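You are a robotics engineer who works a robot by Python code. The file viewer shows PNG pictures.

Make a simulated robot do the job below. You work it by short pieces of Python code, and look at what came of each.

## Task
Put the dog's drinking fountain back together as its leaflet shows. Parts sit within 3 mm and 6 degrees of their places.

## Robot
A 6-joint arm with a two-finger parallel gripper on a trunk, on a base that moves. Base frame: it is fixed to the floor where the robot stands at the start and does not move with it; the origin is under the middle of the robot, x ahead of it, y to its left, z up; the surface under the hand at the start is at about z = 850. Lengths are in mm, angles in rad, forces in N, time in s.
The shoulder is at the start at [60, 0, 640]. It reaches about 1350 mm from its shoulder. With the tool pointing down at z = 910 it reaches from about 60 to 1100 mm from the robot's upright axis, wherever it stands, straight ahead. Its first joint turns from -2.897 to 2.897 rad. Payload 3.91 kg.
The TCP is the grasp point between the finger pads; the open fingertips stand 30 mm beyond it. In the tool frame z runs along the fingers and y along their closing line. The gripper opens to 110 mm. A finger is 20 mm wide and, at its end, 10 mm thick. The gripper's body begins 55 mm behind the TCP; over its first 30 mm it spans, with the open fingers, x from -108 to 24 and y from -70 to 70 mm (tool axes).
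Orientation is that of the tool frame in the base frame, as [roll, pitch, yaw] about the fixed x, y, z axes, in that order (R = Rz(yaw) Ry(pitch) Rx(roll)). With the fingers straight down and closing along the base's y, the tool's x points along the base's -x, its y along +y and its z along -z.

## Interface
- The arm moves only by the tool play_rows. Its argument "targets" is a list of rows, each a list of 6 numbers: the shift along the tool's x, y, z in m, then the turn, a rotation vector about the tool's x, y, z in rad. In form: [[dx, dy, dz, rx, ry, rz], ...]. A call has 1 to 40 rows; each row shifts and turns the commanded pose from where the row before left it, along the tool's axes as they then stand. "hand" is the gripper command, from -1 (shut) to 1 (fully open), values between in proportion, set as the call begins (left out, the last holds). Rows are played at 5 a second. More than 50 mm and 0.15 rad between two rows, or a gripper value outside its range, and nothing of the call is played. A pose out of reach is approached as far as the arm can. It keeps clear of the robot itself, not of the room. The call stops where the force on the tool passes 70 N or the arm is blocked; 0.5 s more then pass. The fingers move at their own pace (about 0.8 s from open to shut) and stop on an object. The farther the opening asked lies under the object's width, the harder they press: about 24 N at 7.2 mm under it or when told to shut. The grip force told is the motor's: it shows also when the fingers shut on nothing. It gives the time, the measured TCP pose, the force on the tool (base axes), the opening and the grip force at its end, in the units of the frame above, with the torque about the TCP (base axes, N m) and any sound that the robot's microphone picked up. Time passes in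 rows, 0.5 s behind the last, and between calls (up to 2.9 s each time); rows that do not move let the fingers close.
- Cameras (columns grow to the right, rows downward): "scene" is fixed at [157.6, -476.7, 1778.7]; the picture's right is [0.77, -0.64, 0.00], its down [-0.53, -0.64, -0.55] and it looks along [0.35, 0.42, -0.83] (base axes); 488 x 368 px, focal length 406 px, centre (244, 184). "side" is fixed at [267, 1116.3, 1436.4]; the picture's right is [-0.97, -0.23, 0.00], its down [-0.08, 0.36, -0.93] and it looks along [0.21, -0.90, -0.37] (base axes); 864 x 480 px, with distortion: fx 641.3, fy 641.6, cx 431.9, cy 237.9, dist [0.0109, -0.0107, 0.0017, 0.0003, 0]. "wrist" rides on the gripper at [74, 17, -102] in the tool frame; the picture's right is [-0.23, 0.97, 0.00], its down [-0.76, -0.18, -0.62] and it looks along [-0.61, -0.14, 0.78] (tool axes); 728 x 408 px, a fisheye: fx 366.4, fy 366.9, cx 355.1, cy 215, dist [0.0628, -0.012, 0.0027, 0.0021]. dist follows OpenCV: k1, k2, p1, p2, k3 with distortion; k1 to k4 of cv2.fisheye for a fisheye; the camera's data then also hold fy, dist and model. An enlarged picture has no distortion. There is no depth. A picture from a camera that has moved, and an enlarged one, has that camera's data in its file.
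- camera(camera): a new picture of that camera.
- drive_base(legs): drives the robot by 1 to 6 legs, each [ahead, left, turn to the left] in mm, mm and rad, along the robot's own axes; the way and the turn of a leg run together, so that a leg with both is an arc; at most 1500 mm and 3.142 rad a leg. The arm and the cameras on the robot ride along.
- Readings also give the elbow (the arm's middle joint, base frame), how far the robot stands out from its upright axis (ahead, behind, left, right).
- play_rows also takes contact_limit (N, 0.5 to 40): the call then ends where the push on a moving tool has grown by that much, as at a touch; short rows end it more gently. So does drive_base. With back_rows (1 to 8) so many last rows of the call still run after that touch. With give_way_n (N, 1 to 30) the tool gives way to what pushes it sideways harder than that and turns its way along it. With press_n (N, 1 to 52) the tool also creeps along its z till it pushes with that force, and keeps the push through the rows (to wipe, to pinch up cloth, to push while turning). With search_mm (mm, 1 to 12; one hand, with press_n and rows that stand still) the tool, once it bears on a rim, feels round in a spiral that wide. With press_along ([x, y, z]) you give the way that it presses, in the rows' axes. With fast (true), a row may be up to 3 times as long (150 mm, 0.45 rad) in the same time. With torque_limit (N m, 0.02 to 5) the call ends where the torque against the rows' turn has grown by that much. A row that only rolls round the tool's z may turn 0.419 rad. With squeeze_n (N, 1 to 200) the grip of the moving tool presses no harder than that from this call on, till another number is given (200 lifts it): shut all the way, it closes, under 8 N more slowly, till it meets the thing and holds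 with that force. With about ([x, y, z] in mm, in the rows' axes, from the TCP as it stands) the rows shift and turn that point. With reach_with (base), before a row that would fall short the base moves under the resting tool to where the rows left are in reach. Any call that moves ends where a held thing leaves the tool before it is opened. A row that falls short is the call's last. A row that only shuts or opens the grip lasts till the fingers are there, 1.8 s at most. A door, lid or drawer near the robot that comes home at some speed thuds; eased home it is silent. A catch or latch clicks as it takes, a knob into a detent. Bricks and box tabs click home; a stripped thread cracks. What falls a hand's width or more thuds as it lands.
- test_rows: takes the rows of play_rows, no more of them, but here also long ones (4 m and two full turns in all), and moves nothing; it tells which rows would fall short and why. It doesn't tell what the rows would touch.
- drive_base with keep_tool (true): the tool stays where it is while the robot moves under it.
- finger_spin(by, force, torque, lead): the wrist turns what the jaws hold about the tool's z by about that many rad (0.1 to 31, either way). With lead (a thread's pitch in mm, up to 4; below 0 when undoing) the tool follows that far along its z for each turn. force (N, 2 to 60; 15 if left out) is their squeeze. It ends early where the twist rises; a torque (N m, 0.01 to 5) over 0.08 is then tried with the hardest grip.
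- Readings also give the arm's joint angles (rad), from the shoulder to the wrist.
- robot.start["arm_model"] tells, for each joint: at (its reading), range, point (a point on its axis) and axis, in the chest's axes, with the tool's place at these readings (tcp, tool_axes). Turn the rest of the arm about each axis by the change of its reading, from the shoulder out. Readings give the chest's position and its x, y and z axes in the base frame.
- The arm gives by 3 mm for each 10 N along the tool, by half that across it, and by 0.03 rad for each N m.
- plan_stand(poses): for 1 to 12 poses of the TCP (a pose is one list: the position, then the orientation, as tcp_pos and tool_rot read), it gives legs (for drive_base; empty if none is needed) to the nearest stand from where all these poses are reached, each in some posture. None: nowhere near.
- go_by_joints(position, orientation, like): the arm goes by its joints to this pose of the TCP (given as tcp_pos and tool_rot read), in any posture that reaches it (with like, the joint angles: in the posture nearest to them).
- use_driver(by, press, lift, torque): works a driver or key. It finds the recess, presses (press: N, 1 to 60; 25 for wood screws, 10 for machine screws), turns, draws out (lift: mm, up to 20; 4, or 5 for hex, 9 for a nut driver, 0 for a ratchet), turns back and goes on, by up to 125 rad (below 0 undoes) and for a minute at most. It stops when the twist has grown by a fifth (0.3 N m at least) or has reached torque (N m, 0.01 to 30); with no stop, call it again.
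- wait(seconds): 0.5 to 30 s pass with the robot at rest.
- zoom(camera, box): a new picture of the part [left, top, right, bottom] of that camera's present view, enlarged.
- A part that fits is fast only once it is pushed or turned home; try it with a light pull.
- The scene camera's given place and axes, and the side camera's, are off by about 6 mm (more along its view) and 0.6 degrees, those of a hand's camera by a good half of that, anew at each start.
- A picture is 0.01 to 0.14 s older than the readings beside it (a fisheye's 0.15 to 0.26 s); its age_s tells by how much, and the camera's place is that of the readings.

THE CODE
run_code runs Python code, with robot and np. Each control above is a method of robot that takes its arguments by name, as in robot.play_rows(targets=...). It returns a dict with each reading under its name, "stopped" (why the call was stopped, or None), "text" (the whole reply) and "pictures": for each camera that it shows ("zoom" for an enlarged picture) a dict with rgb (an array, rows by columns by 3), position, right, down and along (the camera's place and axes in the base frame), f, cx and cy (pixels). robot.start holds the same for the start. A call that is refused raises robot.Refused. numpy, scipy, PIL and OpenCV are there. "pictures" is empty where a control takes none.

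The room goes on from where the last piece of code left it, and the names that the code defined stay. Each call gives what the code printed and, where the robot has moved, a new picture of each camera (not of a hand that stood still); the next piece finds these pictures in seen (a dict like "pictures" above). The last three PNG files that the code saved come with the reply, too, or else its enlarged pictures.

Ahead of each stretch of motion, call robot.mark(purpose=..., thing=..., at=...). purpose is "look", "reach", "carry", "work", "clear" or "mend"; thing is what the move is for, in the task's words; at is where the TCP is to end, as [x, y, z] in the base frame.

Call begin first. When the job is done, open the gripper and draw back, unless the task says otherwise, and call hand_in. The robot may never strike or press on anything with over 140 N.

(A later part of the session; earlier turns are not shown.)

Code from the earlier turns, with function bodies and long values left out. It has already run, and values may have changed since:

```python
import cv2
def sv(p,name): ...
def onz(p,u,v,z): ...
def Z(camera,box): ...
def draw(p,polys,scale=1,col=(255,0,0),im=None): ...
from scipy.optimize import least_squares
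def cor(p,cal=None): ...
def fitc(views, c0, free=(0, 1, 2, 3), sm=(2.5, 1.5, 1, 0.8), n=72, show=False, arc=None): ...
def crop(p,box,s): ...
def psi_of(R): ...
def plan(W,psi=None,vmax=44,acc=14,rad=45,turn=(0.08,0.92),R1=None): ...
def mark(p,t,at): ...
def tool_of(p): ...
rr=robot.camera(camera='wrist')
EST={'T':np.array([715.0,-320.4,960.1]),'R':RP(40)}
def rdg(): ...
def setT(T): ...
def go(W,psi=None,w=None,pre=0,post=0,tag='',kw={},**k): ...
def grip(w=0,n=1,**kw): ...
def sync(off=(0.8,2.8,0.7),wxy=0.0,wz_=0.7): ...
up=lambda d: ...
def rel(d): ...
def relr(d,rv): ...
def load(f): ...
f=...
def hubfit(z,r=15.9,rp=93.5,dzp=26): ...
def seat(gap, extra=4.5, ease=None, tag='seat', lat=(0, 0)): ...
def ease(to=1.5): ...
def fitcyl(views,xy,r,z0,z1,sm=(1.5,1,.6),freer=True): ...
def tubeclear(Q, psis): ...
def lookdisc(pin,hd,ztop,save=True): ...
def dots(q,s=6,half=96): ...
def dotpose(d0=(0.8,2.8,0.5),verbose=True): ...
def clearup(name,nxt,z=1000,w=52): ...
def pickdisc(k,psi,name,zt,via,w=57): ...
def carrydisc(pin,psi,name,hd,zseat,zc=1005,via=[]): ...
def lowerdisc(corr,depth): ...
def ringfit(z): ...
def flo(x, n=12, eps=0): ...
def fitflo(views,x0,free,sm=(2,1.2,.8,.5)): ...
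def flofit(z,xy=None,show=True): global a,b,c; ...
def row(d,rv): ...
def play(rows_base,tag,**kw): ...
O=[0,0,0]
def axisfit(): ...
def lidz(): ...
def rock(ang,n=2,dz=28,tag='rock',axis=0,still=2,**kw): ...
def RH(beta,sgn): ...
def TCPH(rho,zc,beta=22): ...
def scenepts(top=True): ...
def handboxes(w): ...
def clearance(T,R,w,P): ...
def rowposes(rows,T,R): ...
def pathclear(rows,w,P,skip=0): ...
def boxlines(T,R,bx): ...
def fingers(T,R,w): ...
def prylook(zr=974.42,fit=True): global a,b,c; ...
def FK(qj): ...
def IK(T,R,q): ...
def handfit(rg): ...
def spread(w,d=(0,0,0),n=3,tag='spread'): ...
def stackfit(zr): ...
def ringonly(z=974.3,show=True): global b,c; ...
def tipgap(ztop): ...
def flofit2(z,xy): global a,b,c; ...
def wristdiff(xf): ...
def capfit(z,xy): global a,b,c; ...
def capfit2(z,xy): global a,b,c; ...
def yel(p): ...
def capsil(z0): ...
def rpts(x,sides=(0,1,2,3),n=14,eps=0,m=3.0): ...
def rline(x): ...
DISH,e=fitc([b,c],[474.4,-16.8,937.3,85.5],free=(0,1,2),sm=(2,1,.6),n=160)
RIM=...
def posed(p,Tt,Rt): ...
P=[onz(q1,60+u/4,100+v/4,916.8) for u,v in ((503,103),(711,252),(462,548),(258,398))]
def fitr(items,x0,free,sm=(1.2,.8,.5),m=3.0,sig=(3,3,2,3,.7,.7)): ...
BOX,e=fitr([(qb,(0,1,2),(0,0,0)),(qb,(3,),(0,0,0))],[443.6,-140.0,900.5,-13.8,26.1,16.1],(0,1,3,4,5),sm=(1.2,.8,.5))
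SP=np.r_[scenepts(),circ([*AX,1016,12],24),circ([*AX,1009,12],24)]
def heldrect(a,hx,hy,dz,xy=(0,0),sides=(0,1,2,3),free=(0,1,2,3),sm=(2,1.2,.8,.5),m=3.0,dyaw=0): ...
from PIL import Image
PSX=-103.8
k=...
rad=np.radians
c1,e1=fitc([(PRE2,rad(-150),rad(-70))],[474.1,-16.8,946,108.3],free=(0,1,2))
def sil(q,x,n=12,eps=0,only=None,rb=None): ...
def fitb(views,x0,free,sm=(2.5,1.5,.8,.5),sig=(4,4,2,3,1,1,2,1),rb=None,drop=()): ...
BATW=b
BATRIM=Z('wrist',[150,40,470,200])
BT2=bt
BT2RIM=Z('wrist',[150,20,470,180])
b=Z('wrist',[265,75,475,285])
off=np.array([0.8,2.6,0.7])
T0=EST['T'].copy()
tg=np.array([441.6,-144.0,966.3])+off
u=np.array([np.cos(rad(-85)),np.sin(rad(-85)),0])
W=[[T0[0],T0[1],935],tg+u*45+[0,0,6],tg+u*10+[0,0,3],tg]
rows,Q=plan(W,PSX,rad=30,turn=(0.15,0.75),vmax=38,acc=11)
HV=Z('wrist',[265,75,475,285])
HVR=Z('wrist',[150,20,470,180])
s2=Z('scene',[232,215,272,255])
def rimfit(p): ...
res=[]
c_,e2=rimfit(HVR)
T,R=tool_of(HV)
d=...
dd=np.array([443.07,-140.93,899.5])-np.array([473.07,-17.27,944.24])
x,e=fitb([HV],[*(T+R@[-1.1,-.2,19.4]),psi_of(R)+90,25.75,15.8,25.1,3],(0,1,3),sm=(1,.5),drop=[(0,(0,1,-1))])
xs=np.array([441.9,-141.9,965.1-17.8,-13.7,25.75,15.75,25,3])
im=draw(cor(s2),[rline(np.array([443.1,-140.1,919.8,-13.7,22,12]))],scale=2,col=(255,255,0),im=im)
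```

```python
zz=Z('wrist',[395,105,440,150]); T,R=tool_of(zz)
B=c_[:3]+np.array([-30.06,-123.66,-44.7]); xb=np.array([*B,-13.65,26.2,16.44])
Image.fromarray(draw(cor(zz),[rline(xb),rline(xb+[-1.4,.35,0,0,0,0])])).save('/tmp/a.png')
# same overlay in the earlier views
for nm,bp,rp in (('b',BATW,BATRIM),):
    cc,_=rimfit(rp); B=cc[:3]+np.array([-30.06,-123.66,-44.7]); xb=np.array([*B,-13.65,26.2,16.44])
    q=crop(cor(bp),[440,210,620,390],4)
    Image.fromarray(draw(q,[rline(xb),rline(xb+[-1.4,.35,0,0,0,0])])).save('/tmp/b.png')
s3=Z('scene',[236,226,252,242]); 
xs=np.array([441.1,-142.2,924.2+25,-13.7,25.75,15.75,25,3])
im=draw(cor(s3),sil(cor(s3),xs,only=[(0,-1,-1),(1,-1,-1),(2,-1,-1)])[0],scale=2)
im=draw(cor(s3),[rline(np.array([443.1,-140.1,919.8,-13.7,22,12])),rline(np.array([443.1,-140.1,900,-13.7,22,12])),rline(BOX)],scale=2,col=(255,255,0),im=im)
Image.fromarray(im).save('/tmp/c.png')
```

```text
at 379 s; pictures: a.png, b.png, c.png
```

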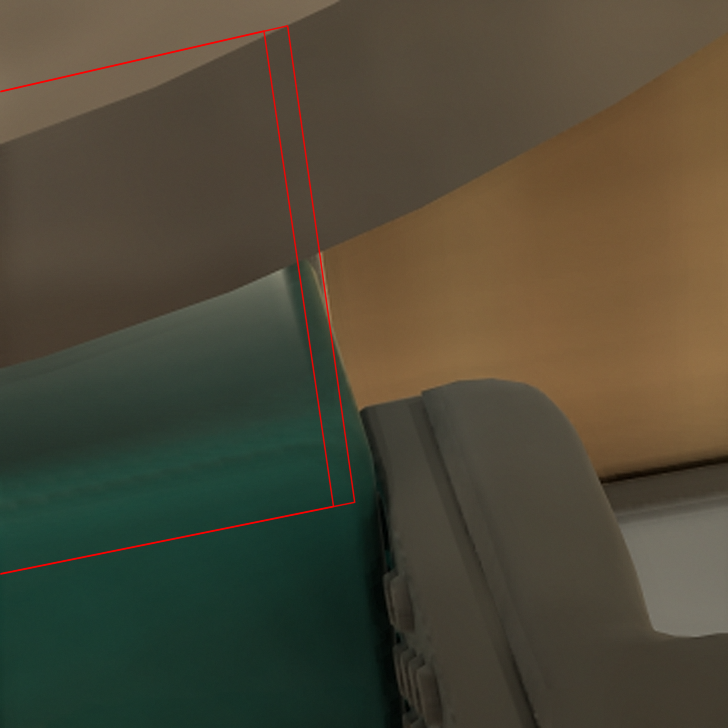

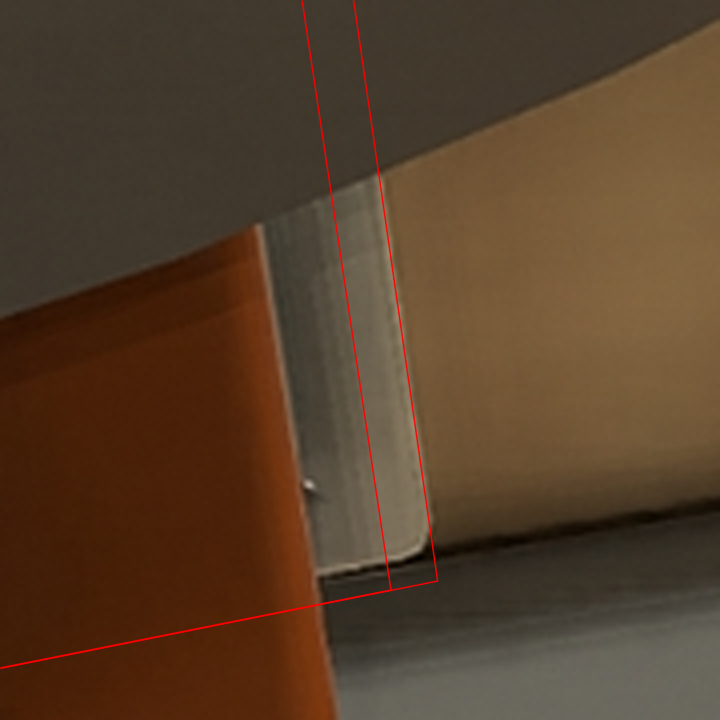

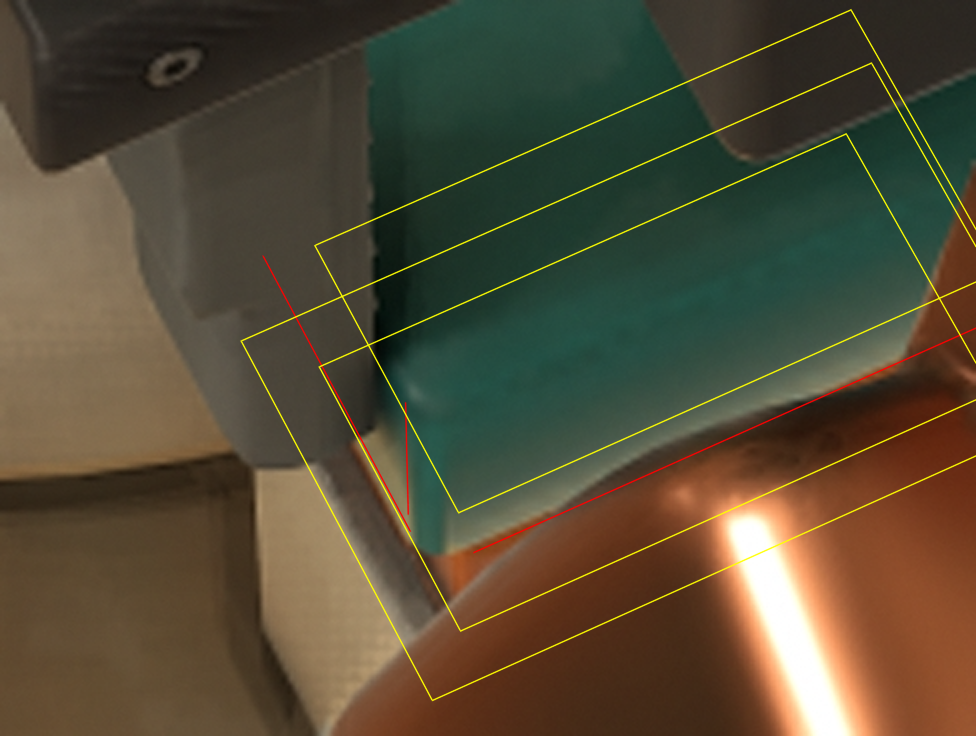

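```python
setT([441.1,-142.1,966.4])
rows=[([1.2,1.2,-0.3],O),([0.7,0.75,-0.9],O),([0,0,-1.3],O),([0,0,-1.8],O),([0,0,-2],O)]+[([0,0,-3],O)]*4+[([0,0,-1.8],O)]*6
z0=rdg()[0][2]; T0=EST['T'].copy()
r=play(rows,'cover on',contact_limit=6)
EST['T']=np.array([T0[0]+1.9,T0[1]+1.95,T0[2]+rdg()[0][2]-z0]); print(EST['T'])
s3=Z('scene',[232,220,262,250]); sv(s3,'/tmp/a.png')
hr=Z('wrist',[150,40,470,200]); cc,e=rimfit(hr); print(cc,e,tool_of(hr)[0]-cc[:3])
```

```text
cover on t 382.6 rd [ 441.9 -142.4  942.4] psi -103.6 tilt [0.001 0.001] F [-0.2, -1.1, 0.3] M [0.03, 0.01, 0.01] w 51.1 gf 23.8 STOP: stopped in row 15: the force on the tool changed by as much as was asked; the commanded pose now lies on the row's line, as far along as the tool got ['heard: snap', "stopped in row 15: the force on the tool changed by as much as was asked; the commanded pose now lies on the row's line, as far along as the tool got"]
[ 443.   -140.15  944.4 ]
[472.266 -17.838 944.619 108.3  ] (0.02, 47, 47) [ -29.591 -122.627   -2.202]
at 383 s; pictures: scene, wrist, side, a.png
```

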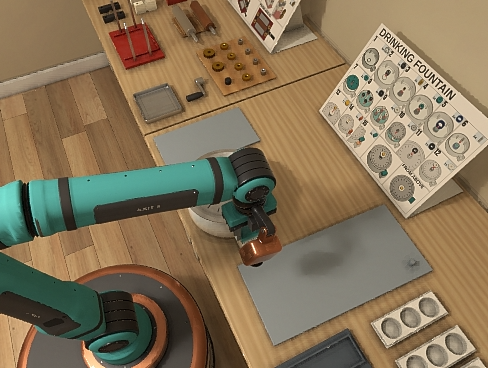

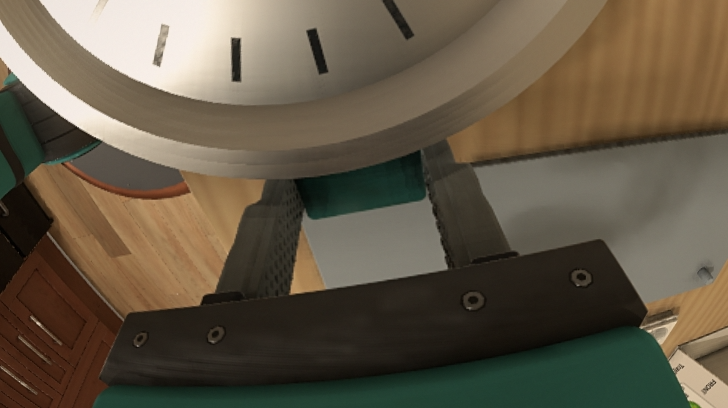

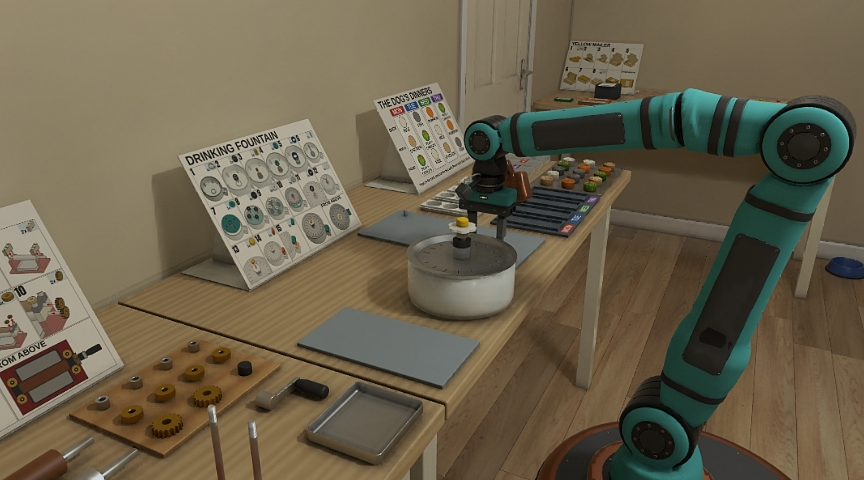

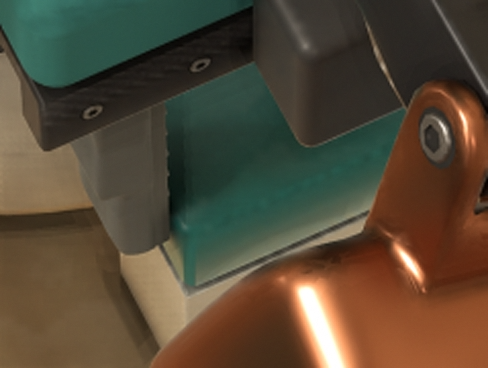

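```python
setT([443.0,-140.2,943.3])
W=[[443.0,-141.5,985],[525,-235,1150]]
rows,Q=plan(W,PSX,rad=25); print(pathclear(rows,76,SP))
mark('clear','battery cover',W[-1])
r=go(W,PSX,w=76,pre=2,post=1,rad=25)
a=Z('scene',[180,140,290,262]); sv(a,'/tmp/a.png')
b=Z('side',[390,205,540,325]); sv(b,'/tmp/b.png')
s3=Z('scene',[228,215,272,255]); sv(s3,'/tmp/c.png')
```

```text
{'tipA': np.float64(15.1), 'tipB': np.float64(15.2), 'finA': np.float64(14.5), 'finB': np.float64(14.6), 'body': np.float64(58.1), 'housing': np.float64(94.0), 'cam': np.float64(21.3), 'wrist': np.float64(88.5)}
 t 385.6 rd [ 525.5 -237.4 1148. ] psi -103.6 tilt [-0.001  0.001] F [0.3, -1.1, -0.6] M [0.02, -0.01, 0.01] w 76.0 gf 0.0 STOP: None []
   est [ 525. -235. 1150.] est-rd [-0.5  2.4  2. ]
at 386 s; pictures: scene, wrist, side, a.png, b.png, c.png
```

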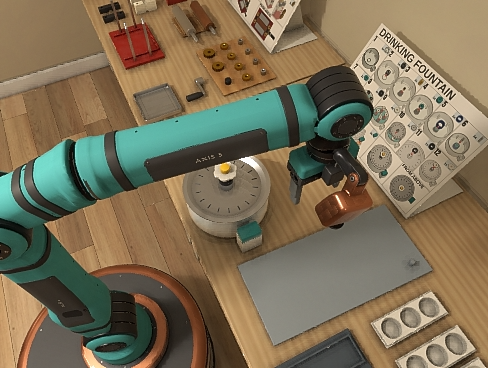

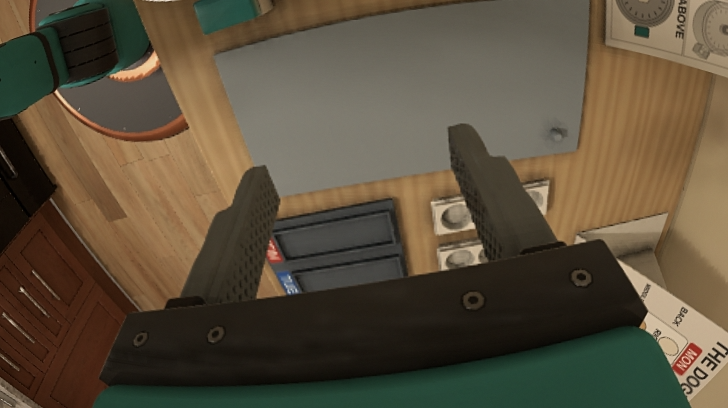

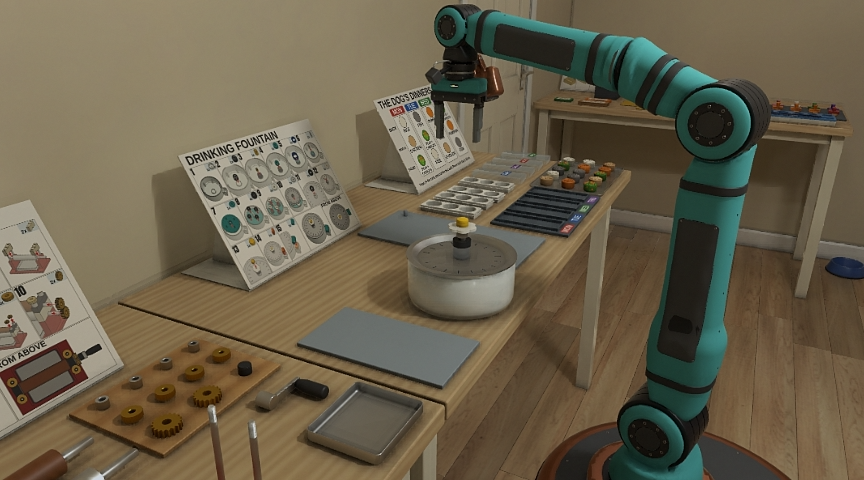

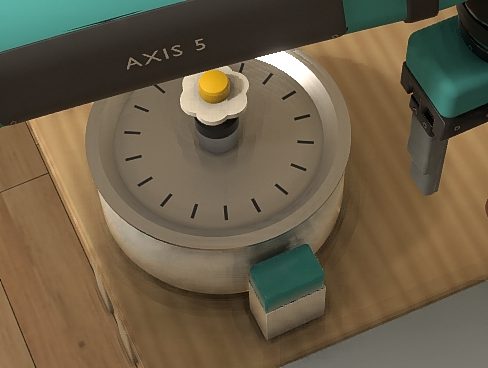

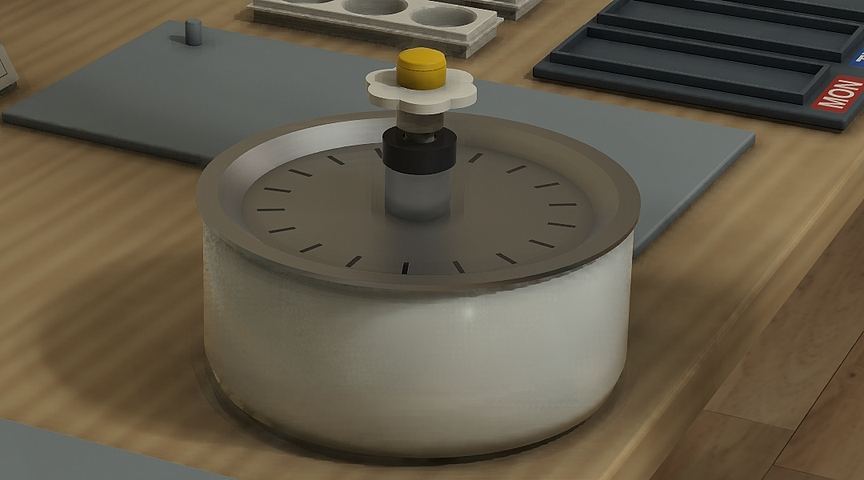

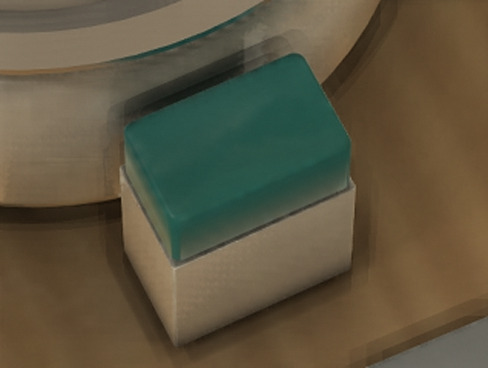

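```python
a=Z('scene',[183,160,273,228]); q=cor(a)
g=a['rgb'].astype(float).mean(2); bg=cv2.medianBlur(g.astype(np.uint8),25).astype(float)
m=((g<0.62*bg)).astype(np.uint8); n,lab,st,ce=cv2.connectedComponentsWithStats(m)
print('DISH',DISH,'RIM',RIM)
out=[]
for i in range(1,n):
    if 25<st[i,4]<160:
        X=np.array(onz(q,ce[i][None],936.0)).reshape(-1)[:2]; out.append(X)
out=np.array(out); d=out-[474.1,-16.8]; rr=np.hypot(*d.T); k=(rr>60)&(rr<85)
P=out[k]; f=least_squares(lambda c:np.hypot(*(P-c[:2]).T)-c[2],[474,-17,72],loss='soft_l1').x
az=np.degrees(np.arctan2(*(P-f[:2]).T[::-1])); print(f.round(1),len(P),np.sort(((az+103.7+10)%20-10)).round(1))
sd=Z('side',[400,208,524,290])
c1,e=fitc([(a,rad(150),rad(350)),(sd,rad(-20),rad(200))],[474.1,-16.8,945.5,108.3],free=(0,1,2)); print('rim',c1.round(2),e)
try: print('axis',axisfit())
except Exception as ex: print(ex)
s3=Z('scene',[228,215,272,255]); xs,e=fitb([s3],[443.1,-140.1,924.8,-13.7,25.75,15.75,25,3],(0,1,3),sm=(2,1.2,.8)); print('cover',xs.round(2),e)
xb,e=fitr([(cor(s3),(2,3),(0,0,0))],BOX,(0,1,3)); print('box',xb.round(2),e)
L1=Z('scene',[362,138,422,208]); sv(L1,'/tmp/a.png')
L2=Z('side',[295,190,365,255]); sv(L2,'/tmp/b.png')
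fl=Z('scene',[205,152,246,188]); sv(fl,'/tmp/c.png')
```

```text
DISH [474.046 -16.688 937.379  85.5  ] RIM [474.185 -17.023 945.932 107.602]
Traceback (most recent call last):
  File "code181", line 8, in <module>
    X=np.array(onz(q,ce[i][None],936.0)).reshape(-1)[:2]; out.append(X)
               ~~~^^^^^^^^^^^^^^^^^^^^^
TypeError: onz() missing 1 required positional argument: 'z'
at 386 s; pictures: 978_zoom.png
```

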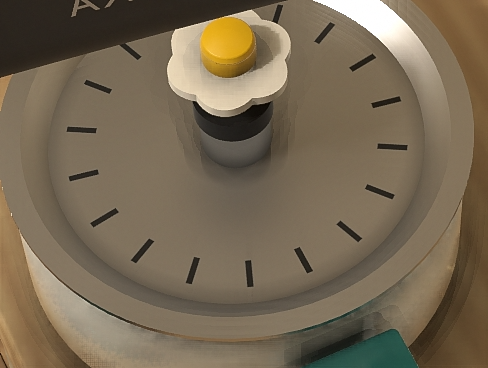

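```python
out=[]
for i in range(1,n):
    if 25<st[i,4]<200:
        out.append(np.array(onz(q,ce[i][0],ce[i][1],937.4)).reshape(-1)[:2])
out=np.array(out); d=out-[474.1,-16.8]; rr=np.hypot(*d.T); k=(rr>60)&(rr<85)
P=out[k]; f=least_squares(lambda c:np.hypot(*(P-c[:2]).T)-c[2],[474,-17,72],loss='soft_l1').x
az=np.degrees(np.arctan2(*(P-f[:2]).T[::-1])); print(f.round(1),len(P),np.sort(((az+103.7+10)%20-10)).round(1))
sd=Z('side',[400,208,524,290])
c1,e=fitc([(a,rad(150),rad(350)),(sd,rad(-20),rad(200))],RIM,free=(0,1,2)); print('rim',c1.round(2),e)
try: print('axis',axisfit())
except Exception as ex: print(ex)
s3=Z('scene',[228,215,272,255]); xs,e=fitb([s3],[443.1,-140.1,924.8,-13.7,25.75,15.75,25,3],(0,1,3),sm=(2,1.2,.8)); print('cover',xs.round(2),e)
xb,e=fitr([(cor(s3),(2,3),(0,0,0))],BOX,(0,1,3)); print('box',xb.round(2),e)
L1=Z('scene',[362,138,422,208]); sv(L1,'/tmp/a.png')
L2=Z('side',[295,190,365,255]); sv(L2,'/tmp/b.png')
fl=Z('scene',[205,152,246,188]); sv(fl,'/tmp/c.png')
```

```text
[474.1 -16.7  71.1] 16 [-0.3 -0.3 -0.3 -0.2 -0.2 -0.1 -0.1 -0.1 -0.  -0.  -0.  -0.   0.   0.   0.   0. ]
rim [473.72 -16.49 946.72 107.6 ] (0.13, 119, 139)
flower [ 473.25  -16.57 1002.06  105.85   14.5    13.45] (0.11, 109, 134)
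ring [473.4  -16.66 974.52  17.9 ] (0.08, 188, 235)
axis None
cover [ 443.1  -139.9   924.8   -14.13   25.75   15.75   25.      3.  ] (0.18, 50, 68)
box [ 443.45 -139.83  900.5   -14.     26.34   16.29] (0.02, 28, 28)
at 386 s; pictures: a.png, b.png, c.png
```

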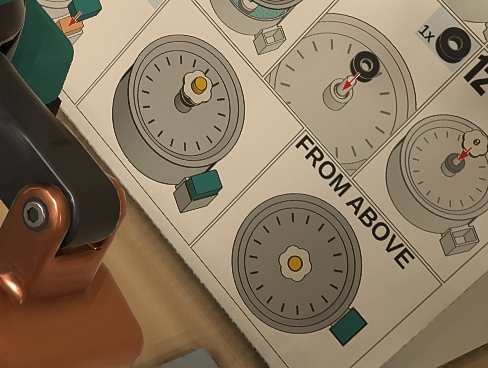

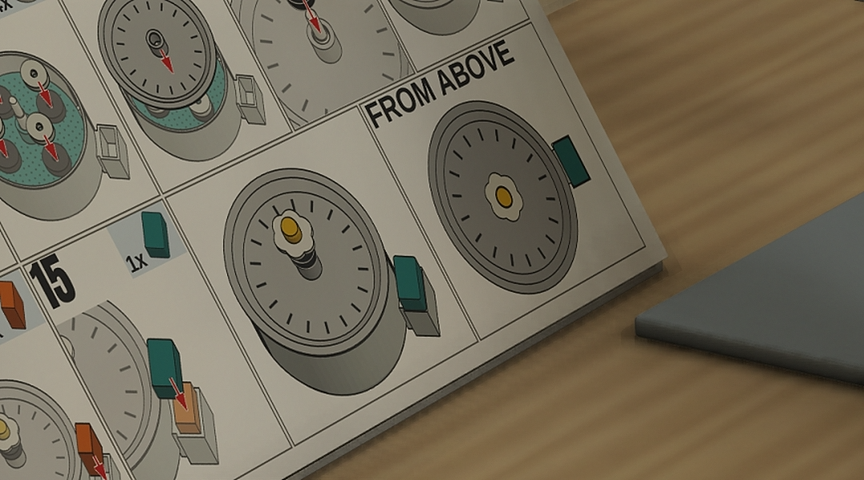

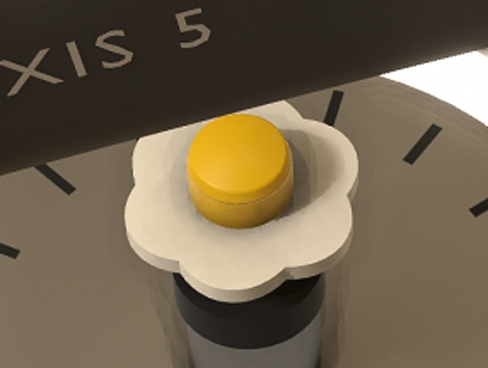

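```python
for cam in ('scene','side'):
    p=robot.camera(camera=cam)['pictures'][cam]['rgb']; p0=robot.start['pictures'][cam]['rgb']
    dd=np.clip(np.abs(cv2.GaussianBlur(p.astype(np.float32),(0,0),1)-cv2.GaussianBlur(p0.astype(np.float32),(0,0),1))*4,0,255).astype(np.uint8)
    Image.fromarray(np.concatenate([p0,p,dd],0 if cam=='side' else 1)).save(f'/tmp/d_{cam}.png')
```

```text
at 386 s; pictures: d_scene.png, d_side.png
```

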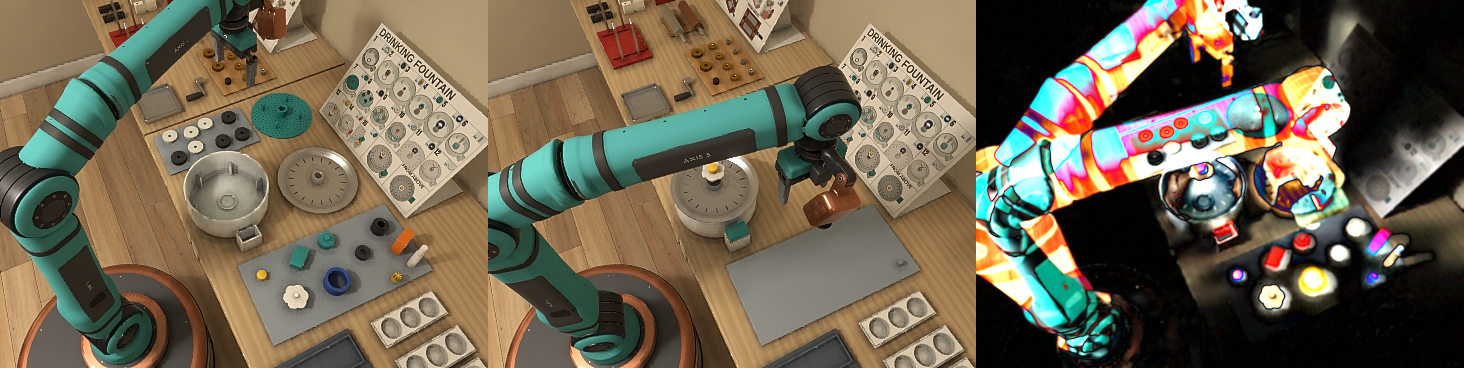

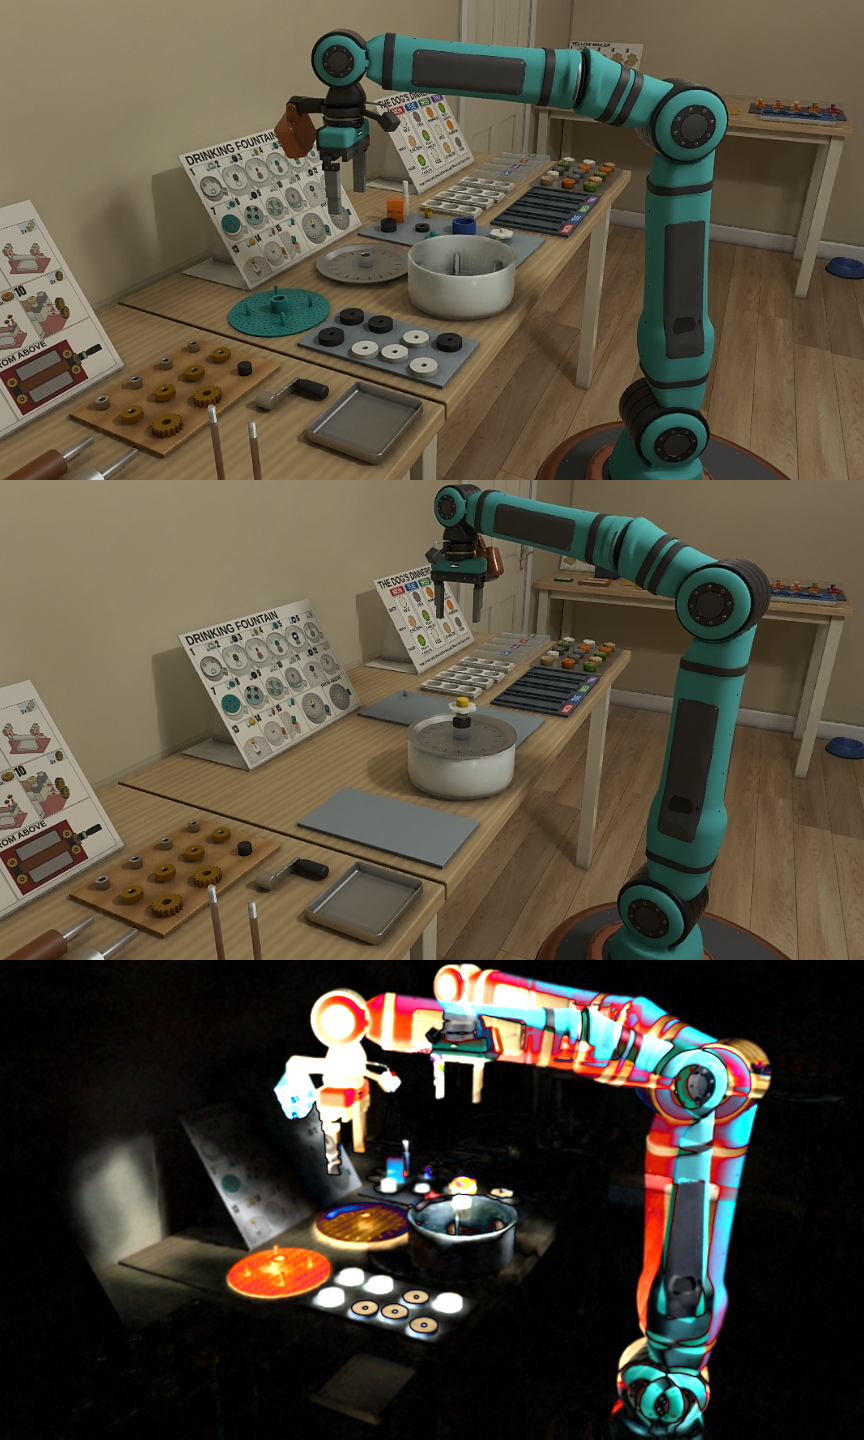

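Request:
hand_in()

```text
Handed in.
```

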